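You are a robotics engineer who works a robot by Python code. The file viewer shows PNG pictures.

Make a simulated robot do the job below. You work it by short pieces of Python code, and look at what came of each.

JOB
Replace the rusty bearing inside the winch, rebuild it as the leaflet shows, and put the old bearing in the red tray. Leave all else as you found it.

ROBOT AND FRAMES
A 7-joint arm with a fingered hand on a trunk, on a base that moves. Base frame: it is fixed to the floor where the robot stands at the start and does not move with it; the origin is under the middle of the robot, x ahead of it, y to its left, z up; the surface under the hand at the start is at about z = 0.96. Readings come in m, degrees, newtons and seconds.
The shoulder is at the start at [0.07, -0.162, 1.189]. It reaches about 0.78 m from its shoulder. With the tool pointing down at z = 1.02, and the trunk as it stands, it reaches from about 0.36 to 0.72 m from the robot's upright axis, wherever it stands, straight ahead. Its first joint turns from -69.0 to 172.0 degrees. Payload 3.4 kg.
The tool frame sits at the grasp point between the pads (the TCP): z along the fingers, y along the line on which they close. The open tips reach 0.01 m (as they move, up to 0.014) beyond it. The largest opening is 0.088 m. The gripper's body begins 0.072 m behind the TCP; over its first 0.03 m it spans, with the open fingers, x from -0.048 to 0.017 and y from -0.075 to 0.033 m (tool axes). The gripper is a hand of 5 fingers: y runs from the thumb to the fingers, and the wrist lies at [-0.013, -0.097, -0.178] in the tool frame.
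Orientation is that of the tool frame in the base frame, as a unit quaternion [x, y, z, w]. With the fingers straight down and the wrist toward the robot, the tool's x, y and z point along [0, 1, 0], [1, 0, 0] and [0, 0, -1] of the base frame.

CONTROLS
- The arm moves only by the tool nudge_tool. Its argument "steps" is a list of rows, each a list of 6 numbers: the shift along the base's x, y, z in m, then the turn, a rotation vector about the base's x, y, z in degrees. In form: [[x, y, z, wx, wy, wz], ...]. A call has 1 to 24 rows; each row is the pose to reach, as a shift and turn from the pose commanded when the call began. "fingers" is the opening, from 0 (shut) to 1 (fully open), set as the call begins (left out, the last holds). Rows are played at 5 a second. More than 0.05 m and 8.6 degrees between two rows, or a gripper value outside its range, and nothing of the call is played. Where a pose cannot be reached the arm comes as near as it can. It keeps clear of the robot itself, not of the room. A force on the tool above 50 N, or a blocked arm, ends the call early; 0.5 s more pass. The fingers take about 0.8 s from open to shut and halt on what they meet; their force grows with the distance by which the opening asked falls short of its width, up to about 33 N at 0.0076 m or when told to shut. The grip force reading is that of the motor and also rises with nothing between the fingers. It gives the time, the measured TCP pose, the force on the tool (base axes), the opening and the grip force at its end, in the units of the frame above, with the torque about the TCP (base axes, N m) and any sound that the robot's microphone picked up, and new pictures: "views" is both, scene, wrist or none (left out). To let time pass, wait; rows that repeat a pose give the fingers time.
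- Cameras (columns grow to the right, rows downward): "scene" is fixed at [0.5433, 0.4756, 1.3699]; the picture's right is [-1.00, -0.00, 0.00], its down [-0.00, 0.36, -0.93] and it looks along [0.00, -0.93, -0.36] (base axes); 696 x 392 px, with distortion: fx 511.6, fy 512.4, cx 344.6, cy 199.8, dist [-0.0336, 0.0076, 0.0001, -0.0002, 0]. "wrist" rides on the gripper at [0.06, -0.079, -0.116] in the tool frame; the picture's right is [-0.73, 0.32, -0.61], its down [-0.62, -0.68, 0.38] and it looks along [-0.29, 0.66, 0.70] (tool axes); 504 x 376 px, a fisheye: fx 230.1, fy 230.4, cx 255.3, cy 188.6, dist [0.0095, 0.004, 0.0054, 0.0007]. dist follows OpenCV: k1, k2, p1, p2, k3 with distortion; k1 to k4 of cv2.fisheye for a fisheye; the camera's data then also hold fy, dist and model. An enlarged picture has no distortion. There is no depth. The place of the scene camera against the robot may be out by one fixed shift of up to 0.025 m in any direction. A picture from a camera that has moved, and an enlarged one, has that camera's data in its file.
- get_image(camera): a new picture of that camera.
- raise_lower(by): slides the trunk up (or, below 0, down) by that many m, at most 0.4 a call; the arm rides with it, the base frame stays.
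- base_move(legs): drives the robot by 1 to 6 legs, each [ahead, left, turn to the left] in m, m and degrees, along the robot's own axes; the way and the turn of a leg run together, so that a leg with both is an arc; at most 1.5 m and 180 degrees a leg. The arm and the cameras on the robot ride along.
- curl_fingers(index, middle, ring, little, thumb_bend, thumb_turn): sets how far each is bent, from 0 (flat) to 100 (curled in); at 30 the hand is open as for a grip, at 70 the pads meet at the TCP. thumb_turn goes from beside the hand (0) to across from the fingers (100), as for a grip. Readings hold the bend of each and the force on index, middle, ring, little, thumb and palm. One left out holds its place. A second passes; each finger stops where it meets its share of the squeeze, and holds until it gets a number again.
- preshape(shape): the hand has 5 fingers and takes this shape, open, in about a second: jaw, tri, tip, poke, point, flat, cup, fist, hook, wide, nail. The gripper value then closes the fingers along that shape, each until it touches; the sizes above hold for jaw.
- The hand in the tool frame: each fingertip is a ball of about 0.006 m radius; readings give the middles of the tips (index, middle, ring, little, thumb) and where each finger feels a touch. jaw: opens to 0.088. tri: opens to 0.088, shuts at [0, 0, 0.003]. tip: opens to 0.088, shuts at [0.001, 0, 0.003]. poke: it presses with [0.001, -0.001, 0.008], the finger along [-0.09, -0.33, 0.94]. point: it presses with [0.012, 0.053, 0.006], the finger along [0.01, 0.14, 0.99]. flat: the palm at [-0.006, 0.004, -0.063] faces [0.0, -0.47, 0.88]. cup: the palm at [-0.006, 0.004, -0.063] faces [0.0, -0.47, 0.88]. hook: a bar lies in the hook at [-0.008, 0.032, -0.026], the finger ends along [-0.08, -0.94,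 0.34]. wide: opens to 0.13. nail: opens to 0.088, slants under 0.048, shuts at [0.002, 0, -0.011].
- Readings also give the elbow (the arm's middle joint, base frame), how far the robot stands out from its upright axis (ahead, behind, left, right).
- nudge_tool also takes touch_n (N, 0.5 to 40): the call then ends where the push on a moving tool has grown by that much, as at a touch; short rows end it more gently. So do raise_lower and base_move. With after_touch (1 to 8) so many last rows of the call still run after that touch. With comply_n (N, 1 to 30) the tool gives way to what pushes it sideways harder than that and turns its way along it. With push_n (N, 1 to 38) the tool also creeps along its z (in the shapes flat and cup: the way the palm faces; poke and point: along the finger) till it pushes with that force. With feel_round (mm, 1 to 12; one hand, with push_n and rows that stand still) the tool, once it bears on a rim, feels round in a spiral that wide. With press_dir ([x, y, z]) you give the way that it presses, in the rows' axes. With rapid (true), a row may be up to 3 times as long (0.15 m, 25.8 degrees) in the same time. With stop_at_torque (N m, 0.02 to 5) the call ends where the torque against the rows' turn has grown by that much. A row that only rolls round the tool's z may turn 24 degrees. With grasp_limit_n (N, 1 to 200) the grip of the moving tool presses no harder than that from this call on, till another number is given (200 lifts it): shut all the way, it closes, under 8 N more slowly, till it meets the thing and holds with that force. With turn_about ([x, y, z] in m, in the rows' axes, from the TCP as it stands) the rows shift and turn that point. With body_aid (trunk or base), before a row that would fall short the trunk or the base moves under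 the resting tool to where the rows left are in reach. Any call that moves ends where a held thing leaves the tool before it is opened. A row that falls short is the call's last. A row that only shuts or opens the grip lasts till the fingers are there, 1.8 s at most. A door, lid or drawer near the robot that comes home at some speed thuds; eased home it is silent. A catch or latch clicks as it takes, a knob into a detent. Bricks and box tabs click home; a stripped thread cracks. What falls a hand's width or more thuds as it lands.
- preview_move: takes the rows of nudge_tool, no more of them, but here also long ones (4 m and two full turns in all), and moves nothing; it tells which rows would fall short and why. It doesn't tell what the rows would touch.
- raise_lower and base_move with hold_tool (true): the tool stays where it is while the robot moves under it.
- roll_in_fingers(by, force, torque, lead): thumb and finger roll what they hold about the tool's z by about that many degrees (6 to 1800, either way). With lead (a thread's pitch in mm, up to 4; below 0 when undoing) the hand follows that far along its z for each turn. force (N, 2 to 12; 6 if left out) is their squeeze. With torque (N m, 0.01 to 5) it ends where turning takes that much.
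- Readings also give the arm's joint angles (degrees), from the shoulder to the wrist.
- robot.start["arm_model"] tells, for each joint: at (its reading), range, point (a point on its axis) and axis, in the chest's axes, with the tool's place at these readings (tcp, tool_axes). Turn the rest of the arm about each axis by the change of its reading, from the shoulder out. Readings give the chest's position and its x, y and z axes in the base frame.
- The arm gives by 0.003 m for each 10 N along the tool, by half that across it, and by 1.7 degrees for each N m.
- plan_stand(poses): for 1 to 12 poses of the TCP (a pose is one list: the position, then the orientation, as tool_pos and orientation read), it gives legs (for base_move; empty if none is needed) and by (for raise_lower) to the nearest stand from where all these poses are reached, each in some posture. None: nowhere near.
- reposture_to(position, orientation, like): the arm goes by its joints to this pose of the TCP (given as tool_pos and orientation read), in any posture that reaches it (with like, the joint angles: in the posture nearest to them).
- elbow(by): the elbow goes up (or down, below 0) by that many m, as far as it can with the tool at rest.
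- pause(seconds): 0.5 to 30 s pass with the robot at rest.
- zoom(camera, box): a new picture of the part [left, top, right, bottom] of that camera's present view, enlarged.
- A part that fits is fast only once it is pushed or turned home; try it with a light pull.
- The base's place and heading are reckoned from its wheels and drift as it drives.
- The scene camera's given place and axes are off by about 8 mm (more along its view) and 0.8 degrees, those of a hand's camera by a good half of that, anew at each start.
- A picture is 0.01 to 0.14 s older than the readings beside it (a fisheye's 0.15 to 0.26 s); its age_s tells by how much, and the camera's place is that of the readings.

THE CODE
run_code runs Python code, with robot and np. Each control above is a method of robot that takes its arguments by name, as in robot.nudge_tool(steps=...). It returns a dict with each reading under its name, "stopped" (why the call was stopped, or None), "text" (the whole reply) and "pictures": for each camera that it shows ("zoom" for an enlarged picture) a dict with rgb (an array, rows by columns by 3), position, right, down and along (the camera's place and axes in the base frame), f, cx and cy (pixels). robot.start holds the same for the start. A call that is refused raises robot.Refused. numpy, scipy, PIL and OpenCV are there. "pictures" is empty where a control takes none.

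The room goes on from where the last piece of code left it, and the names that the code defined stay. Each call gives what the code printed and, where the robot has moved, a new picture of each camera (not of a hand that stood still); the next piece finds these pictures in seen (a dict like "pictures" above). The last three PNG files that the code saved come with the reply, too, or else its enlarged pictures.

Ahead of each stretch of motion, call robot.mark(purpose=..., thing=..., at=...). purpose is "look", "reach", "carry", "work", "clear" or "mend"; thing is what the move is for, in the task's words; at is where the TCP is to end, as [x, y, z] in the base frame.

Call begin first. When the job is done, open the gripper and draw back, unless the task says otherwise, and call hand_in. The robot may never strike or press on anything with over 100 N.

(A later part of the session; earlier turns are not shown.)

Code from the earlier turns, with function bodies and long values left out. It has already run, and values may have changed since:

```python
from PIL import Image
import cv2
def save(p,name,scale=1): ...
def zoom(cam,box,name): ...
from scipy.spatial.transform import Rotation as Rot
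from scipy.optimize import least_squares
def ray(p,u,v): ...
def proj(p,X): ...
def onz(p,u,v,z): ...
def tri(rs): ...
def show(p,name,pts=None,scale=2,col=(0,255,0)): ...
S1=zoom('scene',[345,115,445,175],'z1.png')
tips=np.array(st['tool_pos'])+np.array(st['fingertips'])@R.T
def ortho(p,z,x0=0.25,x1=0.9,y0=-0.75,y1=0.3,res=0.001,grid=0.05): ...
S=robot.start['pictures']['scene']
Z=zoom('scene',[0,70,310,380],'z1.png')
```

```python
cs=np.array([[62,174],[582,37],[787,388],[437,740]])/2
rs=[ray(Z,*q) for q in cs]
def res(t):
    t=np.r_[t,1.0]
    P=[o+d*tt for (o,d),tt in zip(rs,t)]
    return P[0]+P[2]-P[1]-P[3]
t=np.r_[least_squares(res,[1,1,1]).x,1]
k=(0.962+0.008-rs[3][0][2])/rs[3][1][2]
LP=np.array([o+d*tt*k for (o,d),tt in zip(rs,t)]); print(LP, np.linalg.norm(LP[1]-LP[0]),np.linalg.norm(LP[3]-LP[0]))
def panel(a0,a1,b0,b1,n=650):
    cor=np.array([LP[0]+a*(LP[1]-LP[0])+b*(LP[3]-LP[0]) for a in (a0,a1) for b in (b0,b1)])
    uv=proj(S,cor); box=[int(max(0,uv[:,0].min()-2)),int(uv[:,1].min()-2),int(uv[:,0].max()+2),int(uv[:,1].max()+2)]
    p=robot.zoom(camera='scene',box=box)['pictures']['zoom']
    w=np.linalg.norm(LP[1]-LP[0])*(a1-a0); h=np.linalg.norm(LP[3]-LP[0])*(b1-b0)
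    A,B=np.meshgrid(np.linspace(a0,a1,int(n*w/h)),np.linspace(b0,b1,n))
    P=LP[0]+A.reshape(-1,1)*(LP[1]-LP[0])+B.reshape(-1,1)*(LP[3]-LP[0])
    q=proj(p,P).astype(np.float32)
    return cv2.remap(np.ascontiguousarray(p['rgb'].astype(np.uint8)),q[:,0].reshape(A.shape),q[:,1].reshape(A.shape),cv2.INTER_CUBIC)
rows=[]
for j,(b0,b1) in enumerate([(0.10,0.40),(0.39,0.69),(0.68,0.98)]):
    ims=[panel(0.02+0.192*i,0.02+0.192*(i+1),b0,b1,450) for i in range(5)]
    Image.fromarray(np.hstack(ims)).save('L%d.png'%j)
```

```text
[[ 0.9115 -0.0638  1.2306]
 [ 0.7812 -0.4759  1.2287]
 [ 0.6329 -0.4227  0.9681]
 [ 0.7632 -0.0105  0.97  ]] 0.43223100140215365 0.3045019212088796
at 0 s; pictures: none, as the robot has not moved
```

View /workdir/runs/start0/L0.png

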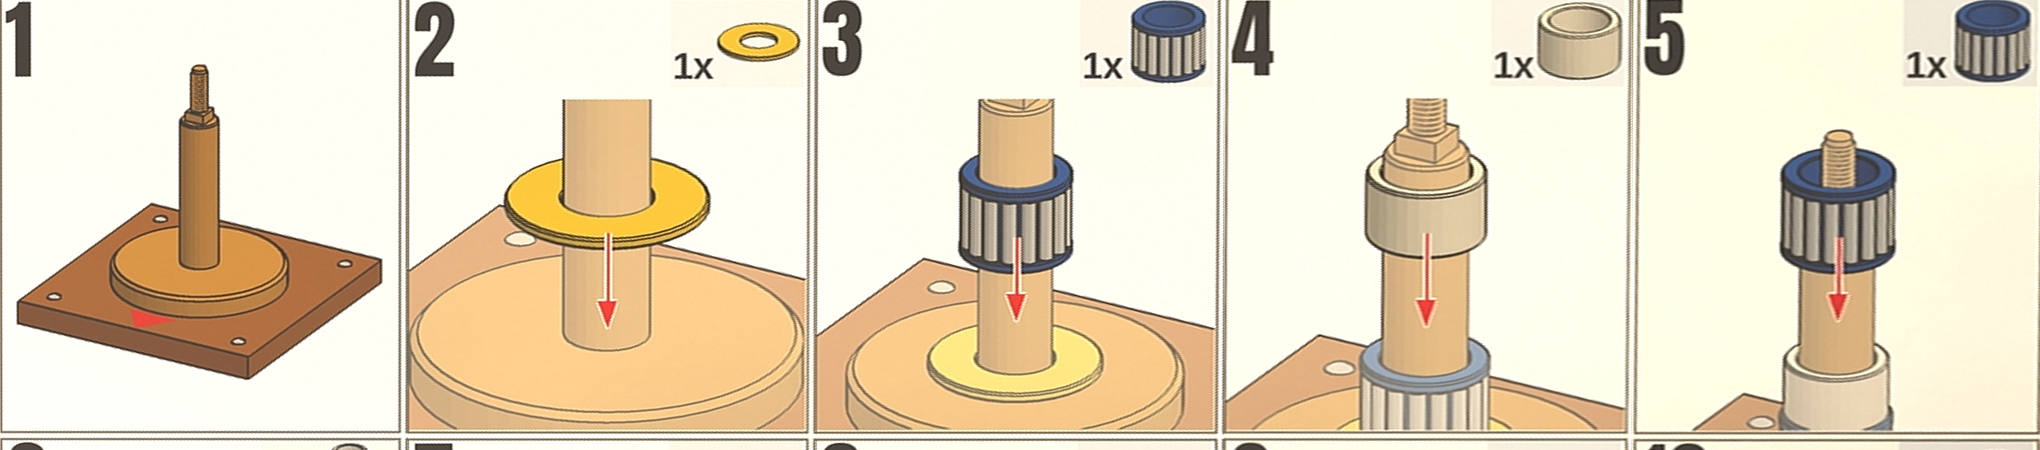

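View /workdir/runs/start0/L1.png

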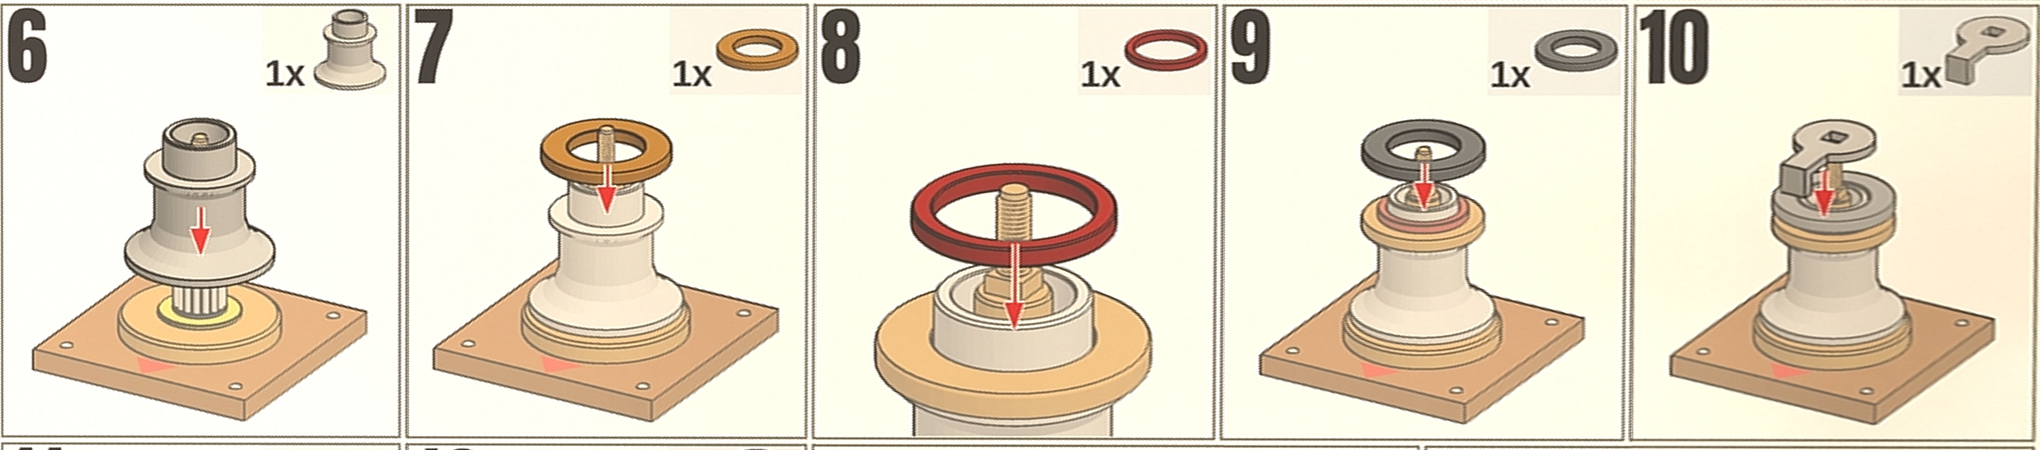

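View /workdir/runs/start0/L2.png

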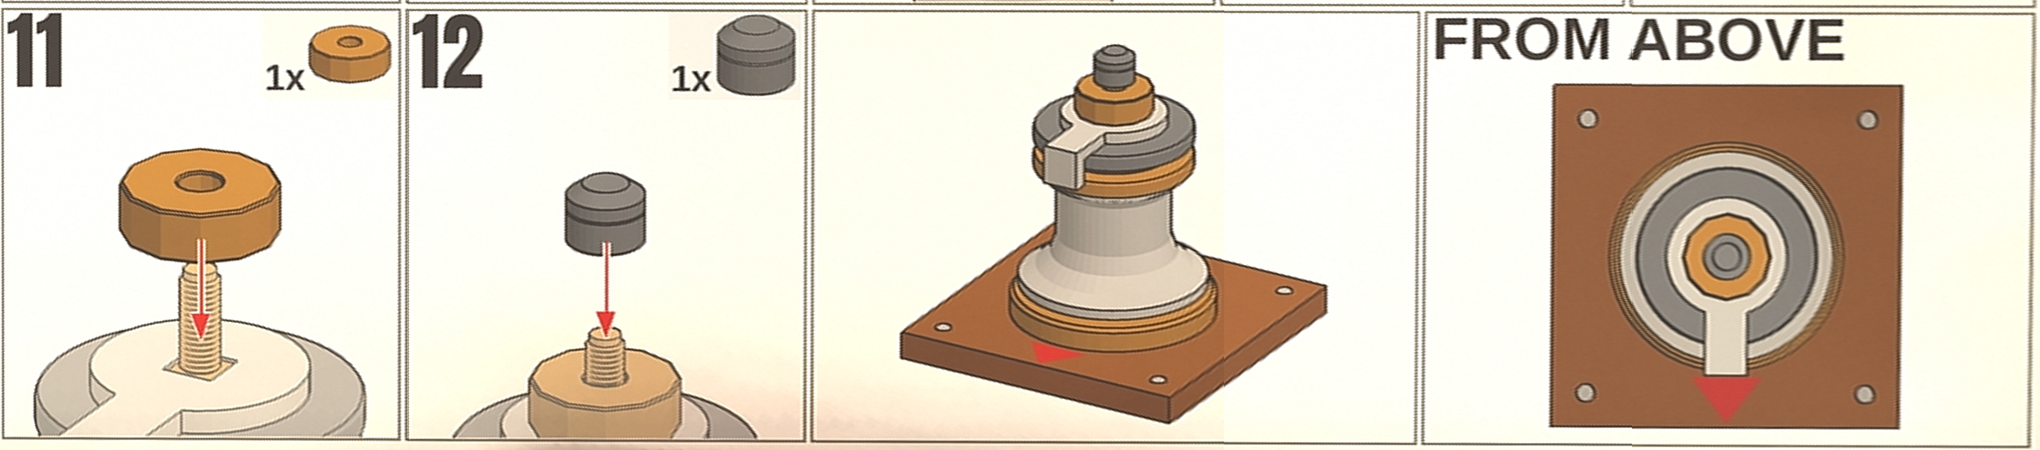

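```python
AM=robot.start['arm_model']
def fk(q,chest=np.array(robot.start['chest position']),allpts=False):
    T=np.eye(4); pts=[]
    for i in range(7):
        a=np.array(AM['axis'][i]); a=a/np.linalg.norm(a); p=np.array(AM['point'][i])
        pts.append(T[:3,:3]@p+T[:3,3]+chest)
        Rm=Rot.from_rotvec(a*np.radians(q[i]-AM['at'][i])).as_matrix()
        M=np.eye(4); M[:3,:3]=Rm; M[:3,3]=p-Rm@p; T=T@M
    P=T[:3,:3]@np.array(AM['tcp'])+T[:3,3]+chest
    Rt=T[:3,:3]@np.array(AM['tool_axes']).T
    return (P,Rt,np.array(pts)) if allpts else (P,Rt)
lo=np.array(AM['range'])[:,0]; hi=np.array(AM['range'])[:,1]
def ik(P,Rt,q0,dz=0,w=0.002):
    ch=np.array(robot.start['chest position'])+[0,0,dz]
    def r(q):
        p,R_=fk(q,ch); m=(q-(lo+hi)/2)/((hi-lo)/2)
        return np.r_[(p-P)*10,Rot.from_matrix(R_@Rt.T).as_rotvec(),w*5*m**3,w*(q-q0)/100]
    s=least_squares(r,np.clip(q0,lo+.1,hi-.1),bounds=(lo,hi))
    return s.x,np.linalg.norm(s.fun[:6])
R0=np.array([[0,1,0],[1,0,0],[0,0,-1.]]).T
def Rz(d): return Rot.from_euler('z',d,degrees=True).as_matrix()
def Rdown(yaw): return Rz(yaw)@R0
def Rside(yaw,tilt):
    z=np.array([np.cos(np.radians(tilt)),0,-np.sin(np.radians(tilt))]); y=np.array([0,-1.,0]); x=np.cross(y,z)
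    return Rz(yaw)@np.stack([x,y,z],1)
q0=np.array(robot.start['joint angles'])
for dz in (0,0.1,0.2):
  print('dz',dz)
  for nm,P,Rt in [('top',[.515,-.36,1.15],Rdown(0)),('top-20',[.515,-.36,1.15],Rdown(-20)),('top20',[.515,-.36,1.15],Rdown(20)),('low',[.515,-.36,1.0],Rdown(0)),('tray',[.62,-.14,.98],Rdown(0)),('far',[.53,-.5,.97],Rdown(0)),('side',[.515,-.36,1.03],Rside(10,20)),('sideup',[.515,-.36,1.17],Rside(10,20)),('sideR',[.47,-.52,1.0],Rside(10,20))]:
    q,e=ik(np.array(P),Rt,q0,dz); print(nm,q.round(0),round(e,4),fk(q,np.array(robot.start['chest position'])+[0,0,dz],True)[2][3])
Wt=zoom('wrist',[195,270,265,340],'z1.png'); show(Wt,'z1.png',tips,2)
Wf=zoom('wrist',[245,145,315,215],'z2.png'); show(Wf,'z2.png',tips,2)
print(proj(Wt,tips)[4]*2,proj(Wf,tips)*2, Wt['f'],Wf['f'])
```

```text
dz 0
top [ 124.   72. -105.   95.   87.  -71.   24.] 0.0001 [ 0.1776 -0.4457  1.2518]
top-20 [ 132.   68. -116.   99.   79.  -76.   50.] 0.0001 [ 0.1828 -0.4381  1.273 ]
top20 [ 120.   71. -102.   87.  101.  -70.   -4.] 0.0001 [ 0.1817 -0.4452  1.2468]
low [ 84.  77. -85. 101.  71. -56.  30.] 0.0 [ 0.1689 -0.4555  1.1811]
tray [  94.   37. -103.   87.   62.  -58.   61.] 0.0 [ 0.332  -0.3275  1.2012]
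far [ 71.  74. -73.  67.  91. -51.  -9.] 0.0 [ 0.1781 -0.4511  1.162 ]
side [  9.  15.  20. 126.  -3. -67.  91.] 0.0001 [ 0.1409 -0.2529  0.9008]
sideup [ 74.  83. -66. 131.  22. -79. 157.] 0.0004 [ 0.133  -0.4653  1.1834]
sideR [ 128.  105. -147.  107.   -9.  -35.  172.] 0.0133 [ 0.0339 -0.4641  1.1305]
dz 0.1
top [ 98.  76. -92. 101.  76. -62.  28.] 0.0001 [ 0.1701 -0.455   1.302 ]
top-20 [ 108.   73. -104.  105.   66.  -69.   56.] 0.0001 [ 0.1817 -0.4495  1.318 ]
top20 [ 94.  76. -87.  93.  93. -60.  -3.] 0.0001 [ 0.1721 -0.4544  1.2976]
low [ 59.  73. -74.  97.  60. -45.  34.] 0.0 [ 0.174  -0.4493  1.237 ]
tray [ 76.  36. -93.  81.  48. -54.  61.] 0.0 [ 0.3294 -0.3181  1.2214]
far [ 49.  67. -57.  59.  90. -42. -16.] 0.0 [ 0.1888 -0.4362  1.2069]
side [ -1.  12.  18. 114.  -9. -45.  98.] 0.0 [ 0.0902 -0.2349  0.9879]
sideup [ 14.  18.  20. 129.  -1. -75.  90.] 0.0003 [ 0.1684 -0.2655  1.0134]
sideR [ -3.  23.  39.  93.  32. -31.  66.] 0.0 [ 0.0776 -0.2971  1.0098]
dz 0.2
top [ 71.  76. -78. 100.  65. -51.  32.] 0.0 [ 0.1704 -0.4537  1.3601]
top-20 [ 81.  73. -91. 104.  52. -60.  63.] 0.0001 [ 0.1851 -0.4491  1.3703]
top20 [ 67.  75. -73.  92.  87. -48.  -4.] 0.0 [ 0.1715 -0.4529  1.3554]
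low [ 42.  65. -66.  86.  51. -35.  34.] 0.0 [ 0.1835 -0.4296  1.2813]
tray [ 57.  29. -79.  67.  36. -48.  54.] 0.0 [ 0.3127 -0.2861  1.2408]
far [ 39.  50. -34.  36.  85. -40. -38.] 0.0 [ 0.2208 -0.3874  1.2386]
side [ -3.   6.  21.  96. -16. -23. 100.] 0.0 [ 0.0834 -0.202   1.0814]
sideup [  2.  13.  19. 120.  -6. -54.  95.] 0.0001 [ 0.1057 -0.2425  1.0913]
sideR [-4. 26. 27. 71. 53. -8. 49.] 0.0 [ 0.0769 -0.3073  1.1149]
[482.1384 392.3988] [[ 313.8099  520.8765]
 [ 499.1934  668.7984]
 [ 698.7127  805.2606]
 [1040.9247  872.1017]
 [-308.5416 2335.7521]] 1204.6 1605.4
at 0 s; pictures: z1.png, z2.png
```

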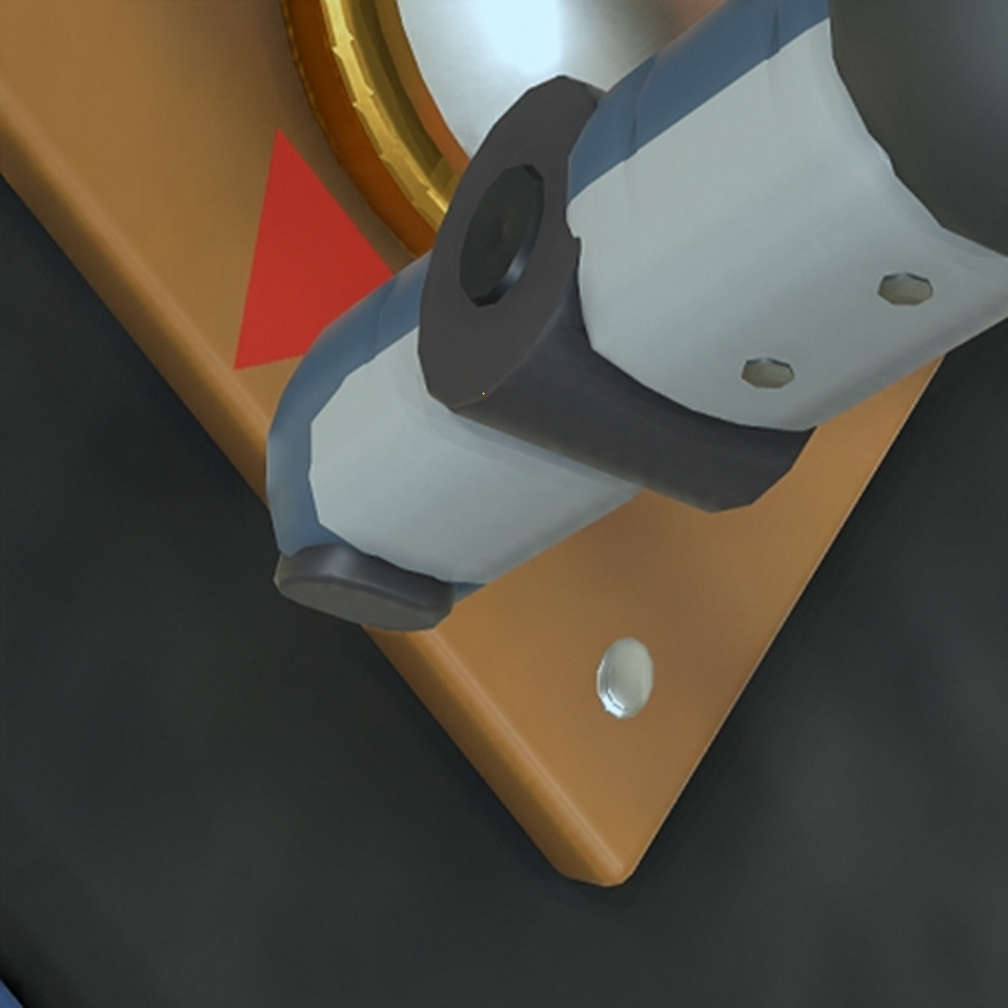

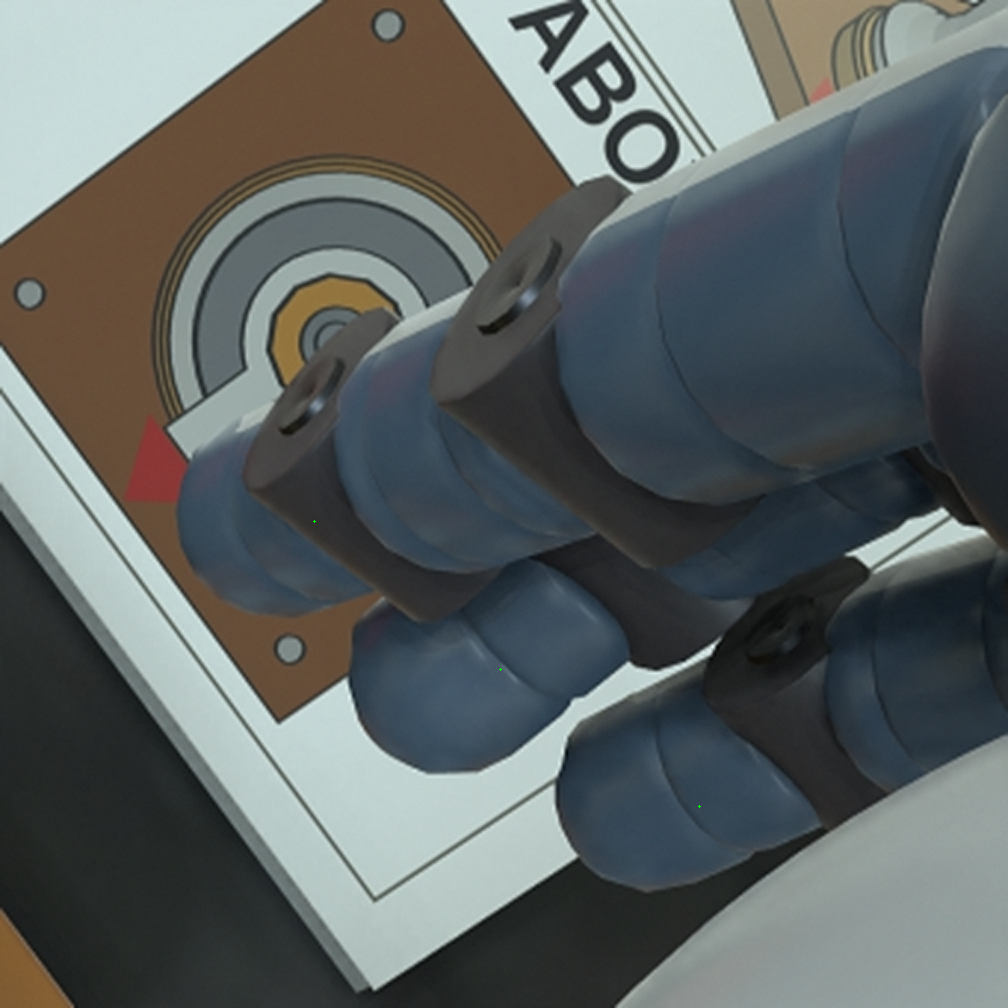

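```python
def grid(p,name,scale=2,step=50,pts=None):
    im=cv2.resize(np.ascontiguousarray(p['rgb'].astype(np.uint8)),None,fx=scale,fy=scale,interpolation=cv2.INTER_CUBIC)
    if pts is not None:
        for u,v in proj(p,np.array(pts)):
            if np.isfinite(u) and abs(u)<1e4 and abs(v)<1e4: cv2.circle(im,(int(round((u+.5)*scale-.5)),int(round((v+.5)*scale-.5))),1,(0,255,0),-1)
    Image.fromarray(im).save(name)
Sa=zoom('scene',[303,195,419,260],'z1.png'); grid(Sa,'z1.png')
Wa=zoom('wrist',[160,190,275,340],'z2.png'); grid(Wa,'z2.png')
Sb=zoom('scene',[310,150,426,215],'z3.png'); grid(Sb,'z3.png')
```

```text
at 0 s; pictures: z1.png, z2.png, z3.png
```

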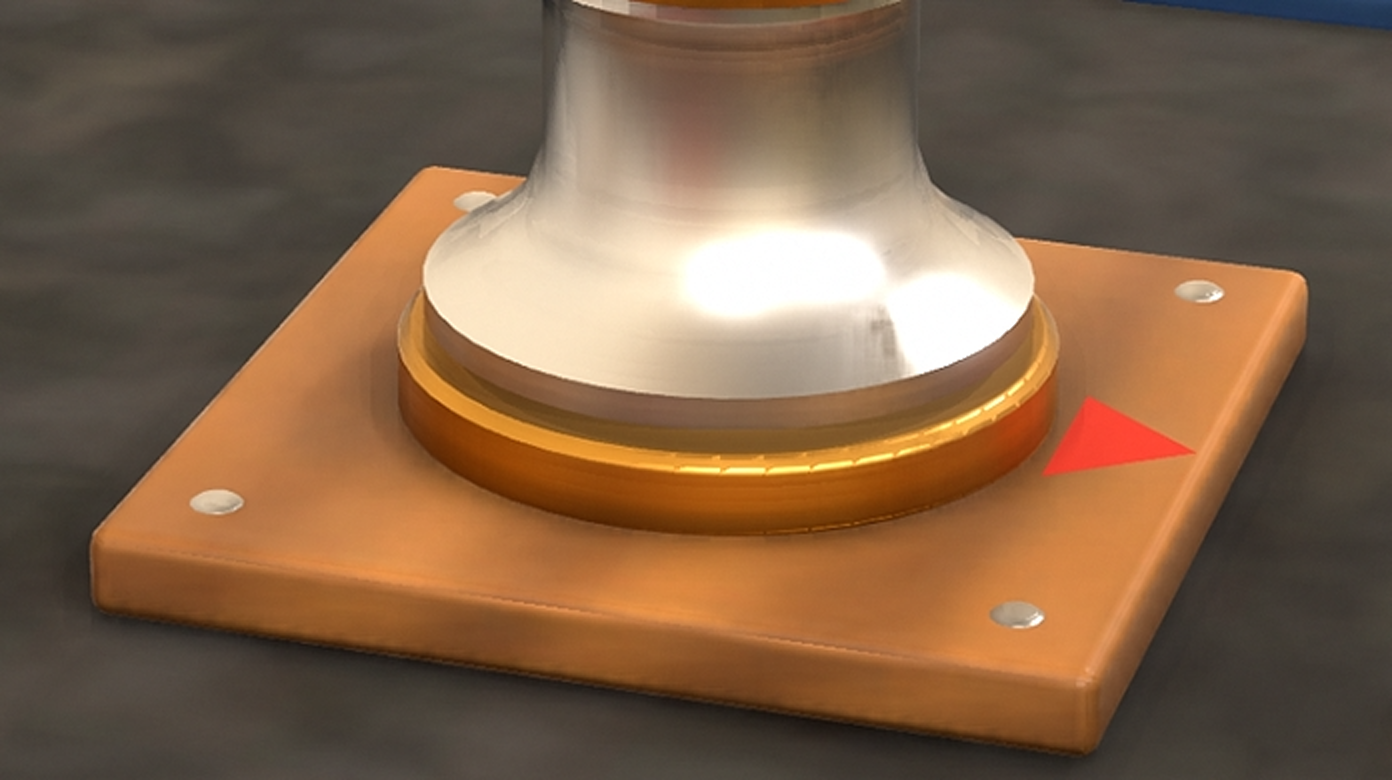

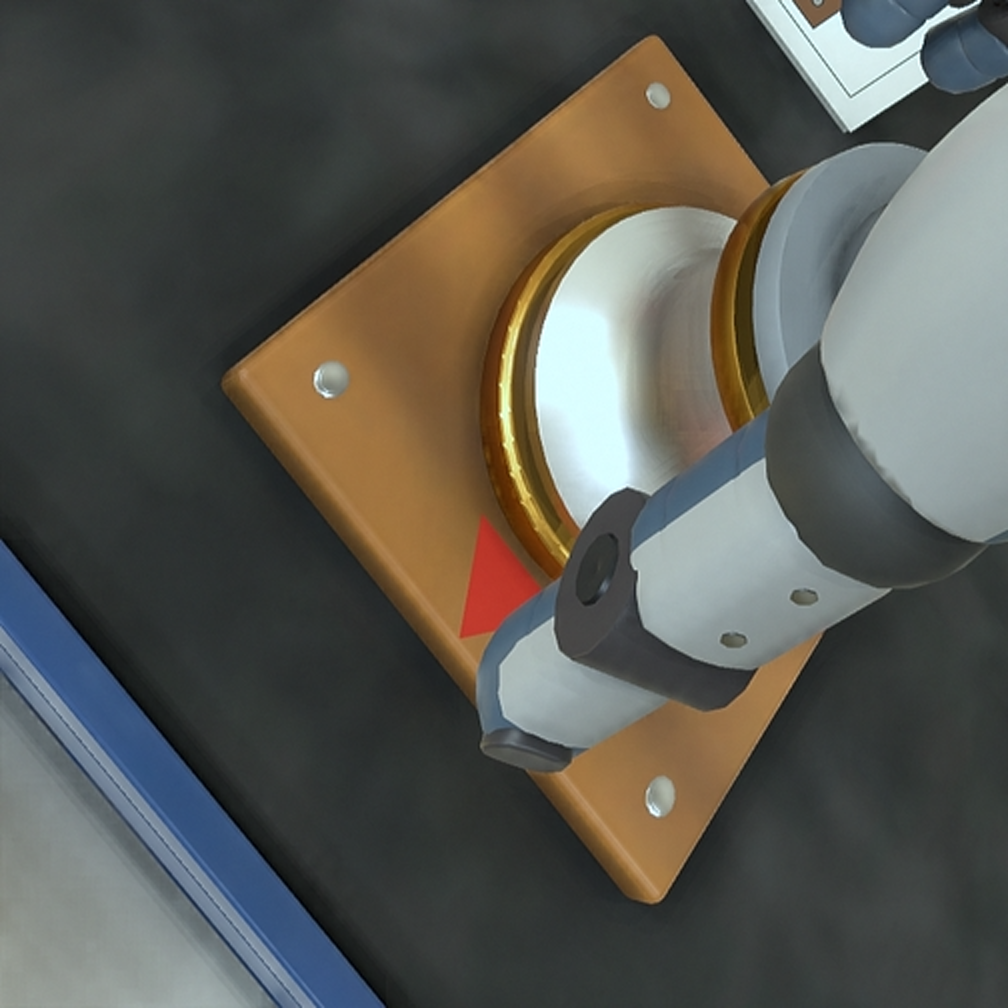

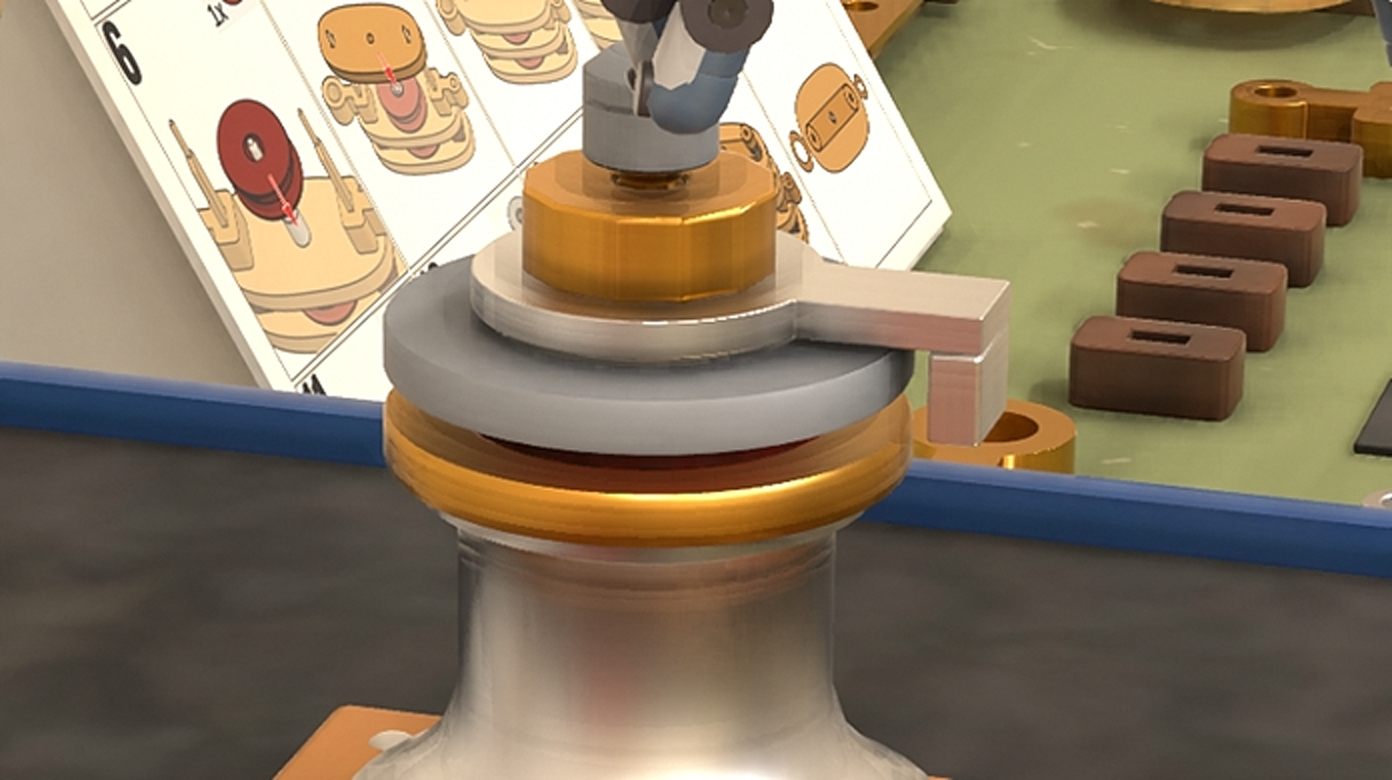

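```python
def camd(p): return {k:v for k,v in p.items() if k!='rgb'}
def corr(p,d):
    q=dict(p); M=np.stack([p['right'],p['down'],p['along']],1)
    q['position']=np.array(p['position'])+M@d[:3]
    M2=M@Rot.from_rotvec(d[3:]).as_matrix()
    q['right'],q['down'],q['along']=M2[:,0],M2[:,1],M2[:,2]
    return q
def h(u,v): return np.array([(u+.5)/2-.5,(v+.5)/2-.5])   # from 2x display
OBS=[]  # (cam, pic, point-name or xyz, uv, sigma px)
def add(cam,p,pt,uv,s=1.0): OBS.append((cam,camd(p),pt,np.array(uv,float),s))
for nm,uv in [('A',(216.5,502)),('B',(1016.5,615)),('C',(1199,292)),('D',(477,203)),('tip',(1196,452)),('ar1',(1042,477))]: add('s',Sa,nm,h(*uv),1.0)
for nm,uv in [('A',(657.5,96)),('B',(331,380)),('C',(660,797)),('tip',(460,638)),('ar1',(483,514))]: add('w',Wa,nm,h(*uv),1.0)
add('s',S1,tips[0],h(335,560),2.5); add('s',S1,tips[4],h(1160,537),3)
for i,uv in [(0,(275,520)),(1,(445,680)),(2,(652,797))]: add('w',Wf,tips[i],h(*uv),5)
add('w',Wt,tips[4],h(385,470),10)
def wpt(nm,w):
    cx,cy,z,yaw,s,at,a1,a2=w
    L={'A':(s,s,.0005),'B':(-s,s,.0005),'C':(-s,-s,.0005),'D':(s,-s,.0005),'tip':(-at,0,0),'ar1':(-a1,a2,0),'ar2':(-a1,-a2,0)}[nm]
    return np.array([cx,cy,z])+Rz(yaw)@np.array(L)
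FREE={}
def solve():
    global DS,DW,WP
    names=list(FREE)
    def r(x):
        ds,dw,w=x[:6],x[6:12],x[12:20]; out=[]
        for cam,p,pt,uv,s in OBS:
            if isinstance(pt,str): X=x[20+3*names.index(pt):23+3*names.index(pt)] if pt in FREE else wpt(pt,w)
            else: X=pt
            out+=list((proj(corr(p,ds if cam=='s' else dw),X)[0]-uv)/s)
        out+=list(ds[:3]/0.012)+list(ds[3:]/np.radians(0.6))+list(dw[:3]/0.004)+list(dw[3:]/np.radians(0.4))
        return np.array(out)
    x0=np.r_[np.zeros(12),[.515,-.36,.975,-17,.058,.07,.052,.014],np.array([FREE[n] for n in names]).ravel()]
    s=least_squares(r,x0,x_scale='jac',loss='soft_l1',f_scale=2)
    DS,DW,WP=s.x[:6],s.x[6:12],s.x[12:20]
    for i,n in enumerate(names): FREE[n]=s.x[20+3*i:23+3*i]
    sd=np.sqrt(np.diag(np.linalg.inv(s.jac.T@s.jac)))
    print('DS',DS[:3],np.degrees(DS[3:]),'\nDW',DW[:3],np.degrees(DW[3:]),'\nWP',WP,'\nsd',sd[12:16]); print('res',s.fun[:-12].round(1))
solve()
def CS(p): return corr(p,DS)
def CW(p): return corr(p,DW)
def circ(r,z,c=None,n=72):
    c=WP[:2] if c is None else c
    a=np.linspace(0,2*np.pi,n,endpoint=False); return np.stack([c[0]+r*np.cos(a),c[1]+r*np.sin(a),np.full(n,z)],1)
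def front(p,uL,uR,vs,c=None):
    c=WP[:2] if c is None else c
    p=CS(p); out=[]
    for v in vs:
        oL,dL=ray(p,*h(uL,v)); oR,dR=ray(p,*h(uR,v))
        o,d=ray(p,*h((uL+uR)/2,v)); n=np.r_[d[:2]/np.linalg.norm(d[:2]),0]
        XL=o+dL*((np.r_[c,0]-o)@n)/(dL@n); XR=o+dR*((np.r_[c,0]-o)@n)/(dR@n)
        rr=np.linalg.norm((XL-XR)[:2])/2
        X=o+d*((np.r_[c,0]-o)@n-rr)/(d@n); out.append(round(X[2],4))
    return 'dia %.4f'%(2*rr),((XL+XR)/2)[:2],out
print('cap',front(Sb,583,719,[115,171]))
print('nut',front(Sb,523,776,[217,300]))
print('arm',front(Sb,471,828,[324,362]))
print('gray',front(Sb,384,914,[405,455]))
print('brass',front(Sb,383,912,[492,541]))
print('flange',front(Sb,428,868,[558]))
print('waist',front(Sb,459,835,[620]))
print('skirt',front(Sa,423,1034,[398,428]))
print('disc',front(Sa,398,1058,[474,535]))
print('plate bottom',[onz(CS(Sa),*h(1092,753),z) for z in (.96,.963)],wpt('B',WP)+Rz(WP[3])@[-.014,.014,0])
```

```text
DS [-0.0002  0.0124  0.0106] [ 0.1382 -0.2276  0.2294] 
DW [ 0.003  -0.0003  0.0046] [-0.0616  0.106  -0.0762] 
WP [  0.5169  -0.3666   0.9768 -17.91     0.059    0.0712   0.0515   0.0141] 
sd [0.0008 0.0015 0.0016 0.3195]
res [ 0.1  0.1  0.5 -0.9  0.2 -0.8  0.1 -0.3 -0.5  2.  -0.5  0.4  0.2 -0.3  0.3 -0.1  0.5 -0.2 -0.7 -0.1 -0.2  0.8  0.2  0.4 -0.1 -0.6 -1.5  0.1  0.6
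 -0.8  0.3  1.5  0.8 -1.1]
cap ('dia 0.0194', array([ 0.5166, -0.3666]), [np.float64(1.107), np.float64(1.0988)])
nut ('dia 0.0363', array([ 0.5167, -0.3666]), [np.float64(1.0947), np.float64(1.0825)])
arm ('dia 0.0514', array([ 0.5166, -0.3666]), [np.float64(1.0814), np.float64(1.0759)])
gray ('dia 0.0768', array([ 0.5166, -0.3666]), [np.float64(1.0739), np.float64(1.0666)])
brass ('dia 0.0770', array([ 0.5167, -0.3666]), [np.float64(1.0612), np.float64(1.054)])
flange ('dia 0.0641', array([ 0.5166, -0.3666]), [np.float64(1.049)])
waist ('dia 0.0550', array([ 0.5166, -0.3666]), [np.float64(1.0379)])
skirt ('dia 0.0914', array([ 0.5166, -0.3666]), [np.float64(0.9969), np.float64(0.9923)])
disc ('dia 0.0994', array([ 0.5166, -0.3666]), [np.float64(0.9869), np.float64(0.9775)])
plate bottom [array([ 0.4687, -0.2839,  0.96  ]), array([ 0.4693, -0.2782,  0.963 ])] [ 0.4698 -0.2746  0.9773]
at 0 s; pictures: none, as the robot has not moved
```

```python
from scipy.spatial.transform import Slerp
LAST=dict(robot.start); LOG=[]
def rep(r,short=False):
    global LAST
    LAST=r; LOG.append({k:v for k,v in r.items() if k!='pictures'})
    if short:
        print('t',r['time'],'pos',r['tool_pos'],'F',r['ft_force'],'T',r['torque'],'w',r['gripper_width'],'ff',r.get('finger forces'),'stop',r['stopped'])
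    else: print(r['text'])
    return r
def pose(r=None):
    r=r or LAST; return np.array(r['tool_pos']),Rot.from_quat(r['orientation']).as_matrix()
def tipsw(r=None):
    r=r or LAST; P,R_=pose(r); return P+np.array(r['fingertips'])@R_.T
def path(wps,start=None,v=0.035,w=7.0,ease=True):
    """wps: list of (pos,R or None[,v]) -> rows from start pose; polyline timed with soft start and end"""
    P0,R0_=start or pose()
    Ps=[np.array(P0)]; Rs=[R0_]; T=[0.]
    for wp in wps:
        P=np.array(wp[0],float); R_=Rs[-1] if wp[1] is None else wp[1]; vv=wp[2] if len(wp)>2 else v
        ang=np.degrees(Rot.from_matrix(R_@Rs[-1].T).magnitude())
        T.append(T[-1]+max(np.linalg.norm(P-Ps[-1])/vv,ang/w,1e-3)); Ps.append(P); Rs.append(R_)
    T=np.array(T); Ps=np.array(Ps); sl=Slerp(T,Rot.from_matrix(np.array(Rs)))
    n=int(np.ceil(T[-1]-1e-6))
    if ease and n>=3:
        n+=1; d=np.ones(n); d[0]=d[-1]=0.5
    else: d=np.ones(max(n,1))
    ts=np.minimum(np.cumsum(d)/d.sum()*T[-1],T[-1])
    rows=[]
    for t in ts:
        P=np.array([np.interp(t,T,Ps[:,k]) for k in range(3)])
        rv=np.degrees((sl(t)*Rot.from_matrix(R0_).inv()).as_rotvec())
        rows.append([float(round(x,5)) for x in np.r_[P-P0,rv]])
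    return rows
def go(wps,start=None,v=0.035,w=7.0,short=True,**kw):
    rows=path(wps,start,v,w)
    return rep(robot.nudge_tool(steps=rows,**kw),short)
AX=np.array([0.5166,-0.3666])
robot.mark(purpose='reach',thing='cap of the winch',at=[AX[0],AX[1],1.107])
rep(robot.raise_lower(by=0.10,hold_tool=True),True)
rep(robot.preshape(shape='tip'))
```

```text
t 2.1 pos [0.4666, -0.288, 1.1339] F [-0.3, 0.1, 1.0] T [-0.03, 0.01, -0.02] w 0.0875 ff [0.1, 0.0, 0.1, 0.0, 0.0, 0.0] stop None
time: 3.0
tool_pos: [0.4669, -0.2886, 1.1339]
orientation: [0.707, 0.707, 0.0, -0.001]
ft_force: [-0.1, -0.4, -0.4]
torque: [-0.01, -0.01, 0.0]
gripper_width: 0.088
gripper_force: 0.0
shape: tip
bend: [31.0, 90.0, 92.0, 92.0, 33.0, 97.0]
finger forces: [0.0, 0.1, 0.0, 0.0, 0.0, 0.1]
fingertips: [[-0.0001, 0.0493, 0.0022], [-0.0084, -0.0029, -0.0364], [-0.0215, -0.0051, -0.0423], [-0.0312, -0.0072, -0.0463], [0.0, -0.0492, 0.0011]]
joint angles: [94.9, 78.1, -90.5, 121.7, 66.3, -67.1, 48.5]
elbow: [0.1614, -0.4558, 1.2945]
trunk travel left (down, up): [-0.775, 0.165]
robot x, y, heading: [0.0006, -0.0028, -0.2]
stands out: [0.523, 0.261, 0.261, 0.526]
chest position: [-0.0001, -0.0036, 1.2884]
chest axes: [[1.0, 0.0, -0.0003], [0.0, 1.0, 0.0022], [0.0003, -0.0022, 1.0]]
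at 3 s; pictures: scene, wrist
```

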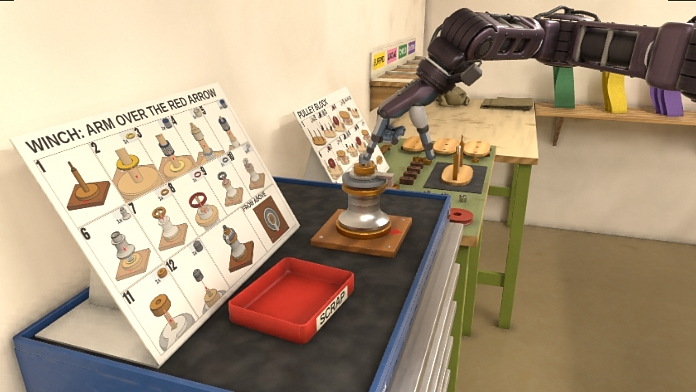

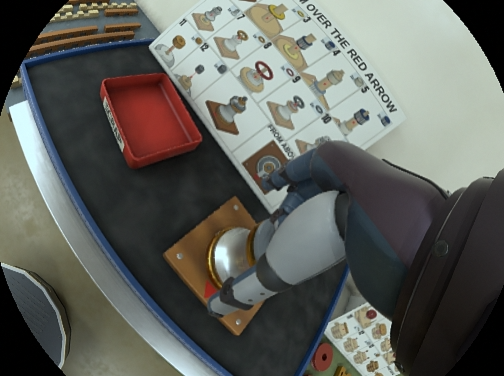

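```python
go([([AX[0],AX[1],1.130],Rdown(0))],v=0.03,fingers=0.42,short=False)
def box_at(cam,X,wd):
    p=robot.get_image(camera=cam)['pictures'][cam]
    u,v=proj(CS(p) if cam=='scene' else CW(p),X)[0]
    hh=wd*(392/696 if cam=='scene' else 1)
    Wd,H=(696,392) if cam=='scene' else (504,376)
    l=min(max(0,u-wd/2),Wd-wd); t=min(max(0,v-hh/2),H-hh)
    return [int(round(l)),int(round(t)),int(round(l+wd)),int(round(t+hh))]
def look(cam,X,wd,name,pts=None,scale=2):
    p=robot.zoom(camera=cam,box=box_at(cam,X,wd))['pictures']['zoom']
    grid(CS(p) if cam=='scene' else CW(p),name,scale,pts=pts); return p
tw=tipsw()
pts=np.vstack([tw[[0,4]],circ(.0097,1.099,n=24),circ(.01815,1.095,n=36),circ(.0384,1.0739)])
S2=look('scene',[AX[0],AX[1],1.125],116,'z1.png',pts)
W2=look('wrist',[AX[0],AX[1],1.105],130,'z2.png',pts)
print(proj(CS(S2),tw[[0,4]])*2,proj(CW(W2),tw[[0,4]])*2)
```

```text
time: 5.1
tool_pos: [0.5154, -0.3657, 1.1309]
orientation: [0.707, 0.707, 0.0, -0.001]
ft_force: [0.4, 0.3, -0.6]
torque: [0.01, 0.0, 0.0]
gripper_width: 0.0356
gripper_force: 0.0
shape: tip
bend: [52.0, 93.0, 95.0, 96.0, 54.0, 100.0]
finger forces: [0.0, 0.0, 0.1, 0.0, 0.0, 0.0]
fingertips: [[-0.0006, 0.0249, 0.0041], [-0.0072, -0.0026, -0.04], [-0.0213, -0.0062, -0.0462], [-0.0311, -0.007, -0.0519], [0.0001, -0.0249, 0.0022]]
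joint angles: [92.7, 76.7, -89.1, 100.8, 74.7, -59.9, 28.1]
elbow: [0.1685, -0.4555, 1.2929]
joints allow a turn about the tool's z of: [80.0, -70.0]
trunk travel left (down, up): [-0.775, 0.165]
robot x, y, heading: [0.0006, -0.0028, -0.2]
stands out: [0.558, 0.261, 0.261, 0.519]
chest position: [0.0001, -0.0038, 1.2884]
chest axes: [[1.0, 0.0, -0.0004], [0.0, 1.0, 0.0024], [0.0004, -0.0024, 1.0]]
[[532.1876 380.7923]
 [886.7811 367.3048]] [[727.3975 217.8883]
 [547.043  640.7694]]
at 5 s; pictures: scene, wrist, z1.png, z2.png
```

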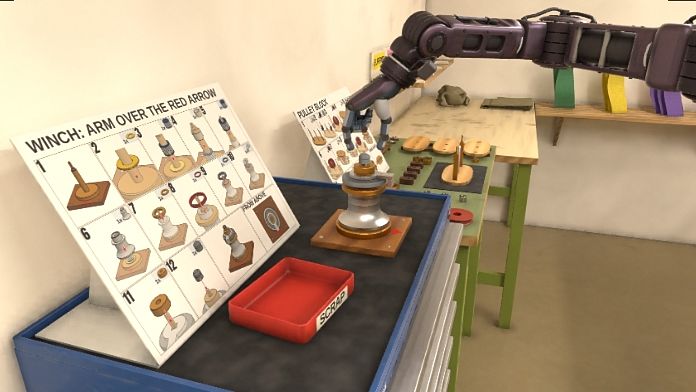

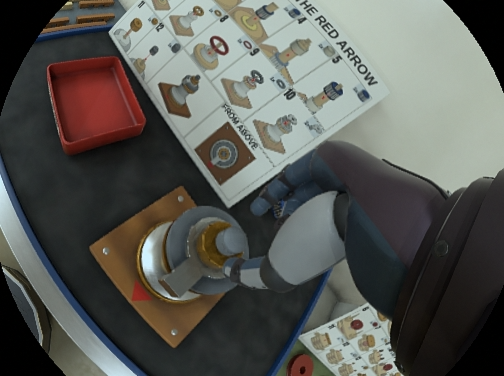

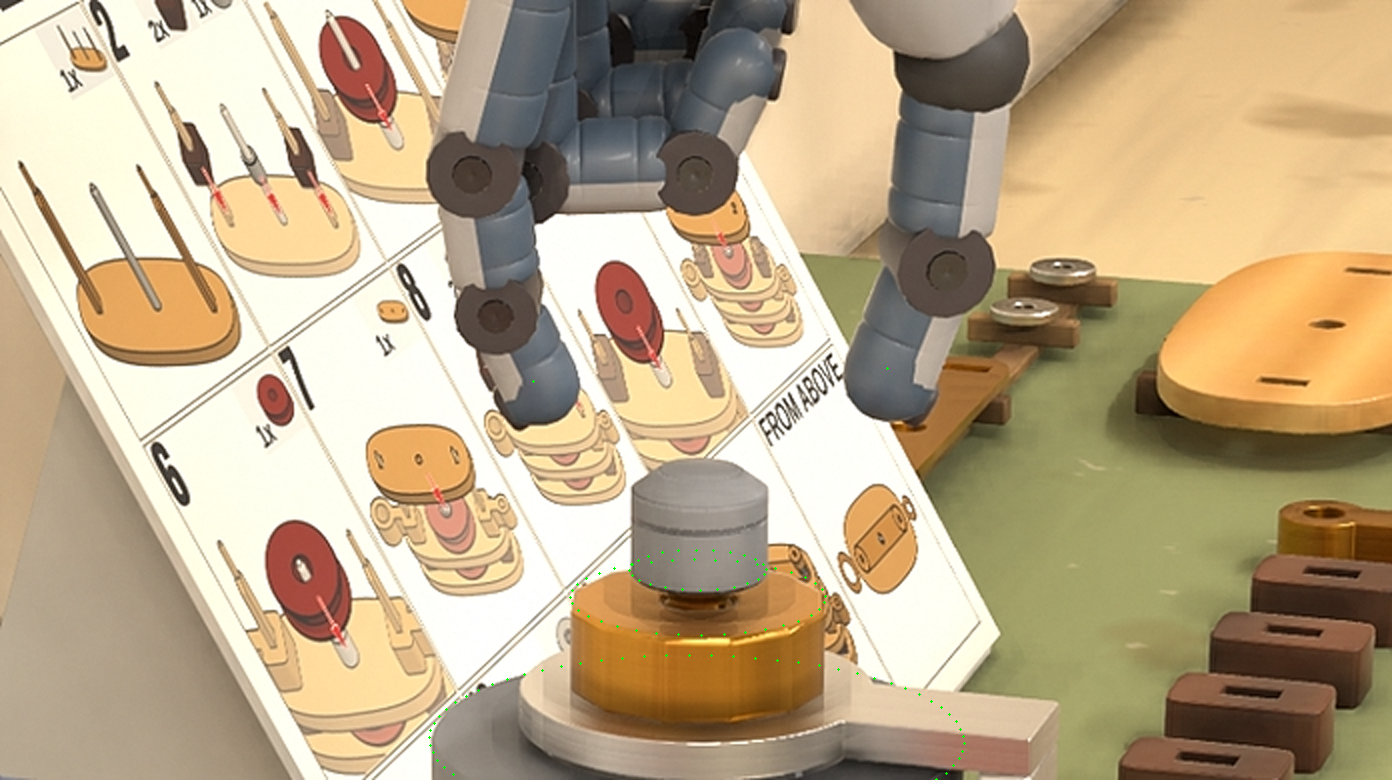

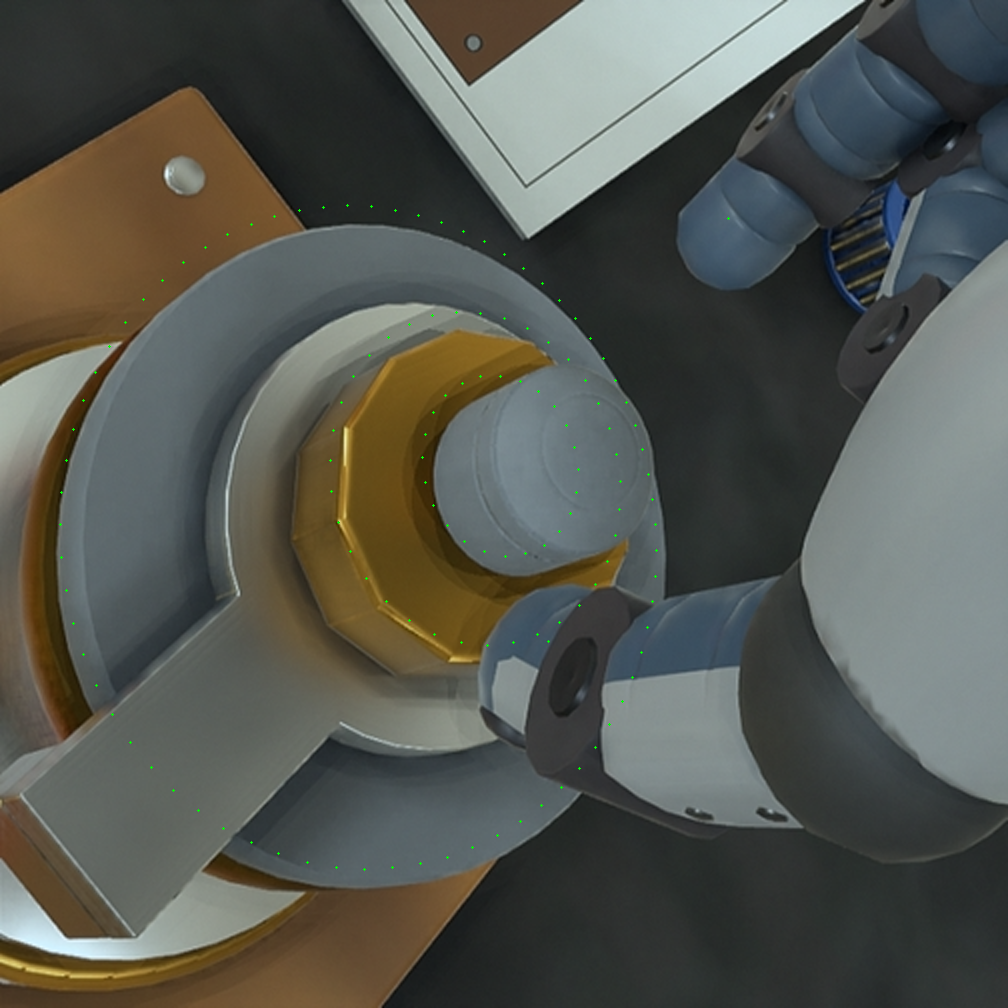

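```python
W3=zoom('wrist',[85,180,215,345],'z1.png'); grid(CW(W3),'z1.png',pts=[wpt(n,WP) for n in ('A','B','C','tip','ar1')])
print(proj(CW(W3),[wpt(n,WP) for n in ('A','B','C','tip','ar1')])*2)
W4=zoom('wrist',[250,180,310,240],'z2.png'); grid(CW(W4),'z2.png')
print(onz(CW(W2),*h(850,260),0.965))
```

```text
[[789.078   76.8999]
 [370.6763 337.3701]
 [706.4456 740.7627]
 [487.3454 590.5127]
 [534.2266 468.8283]]
[ 0.6938 -0.4817  0.965 ]
at 5 s; pictures: z1.png, z2.png
```

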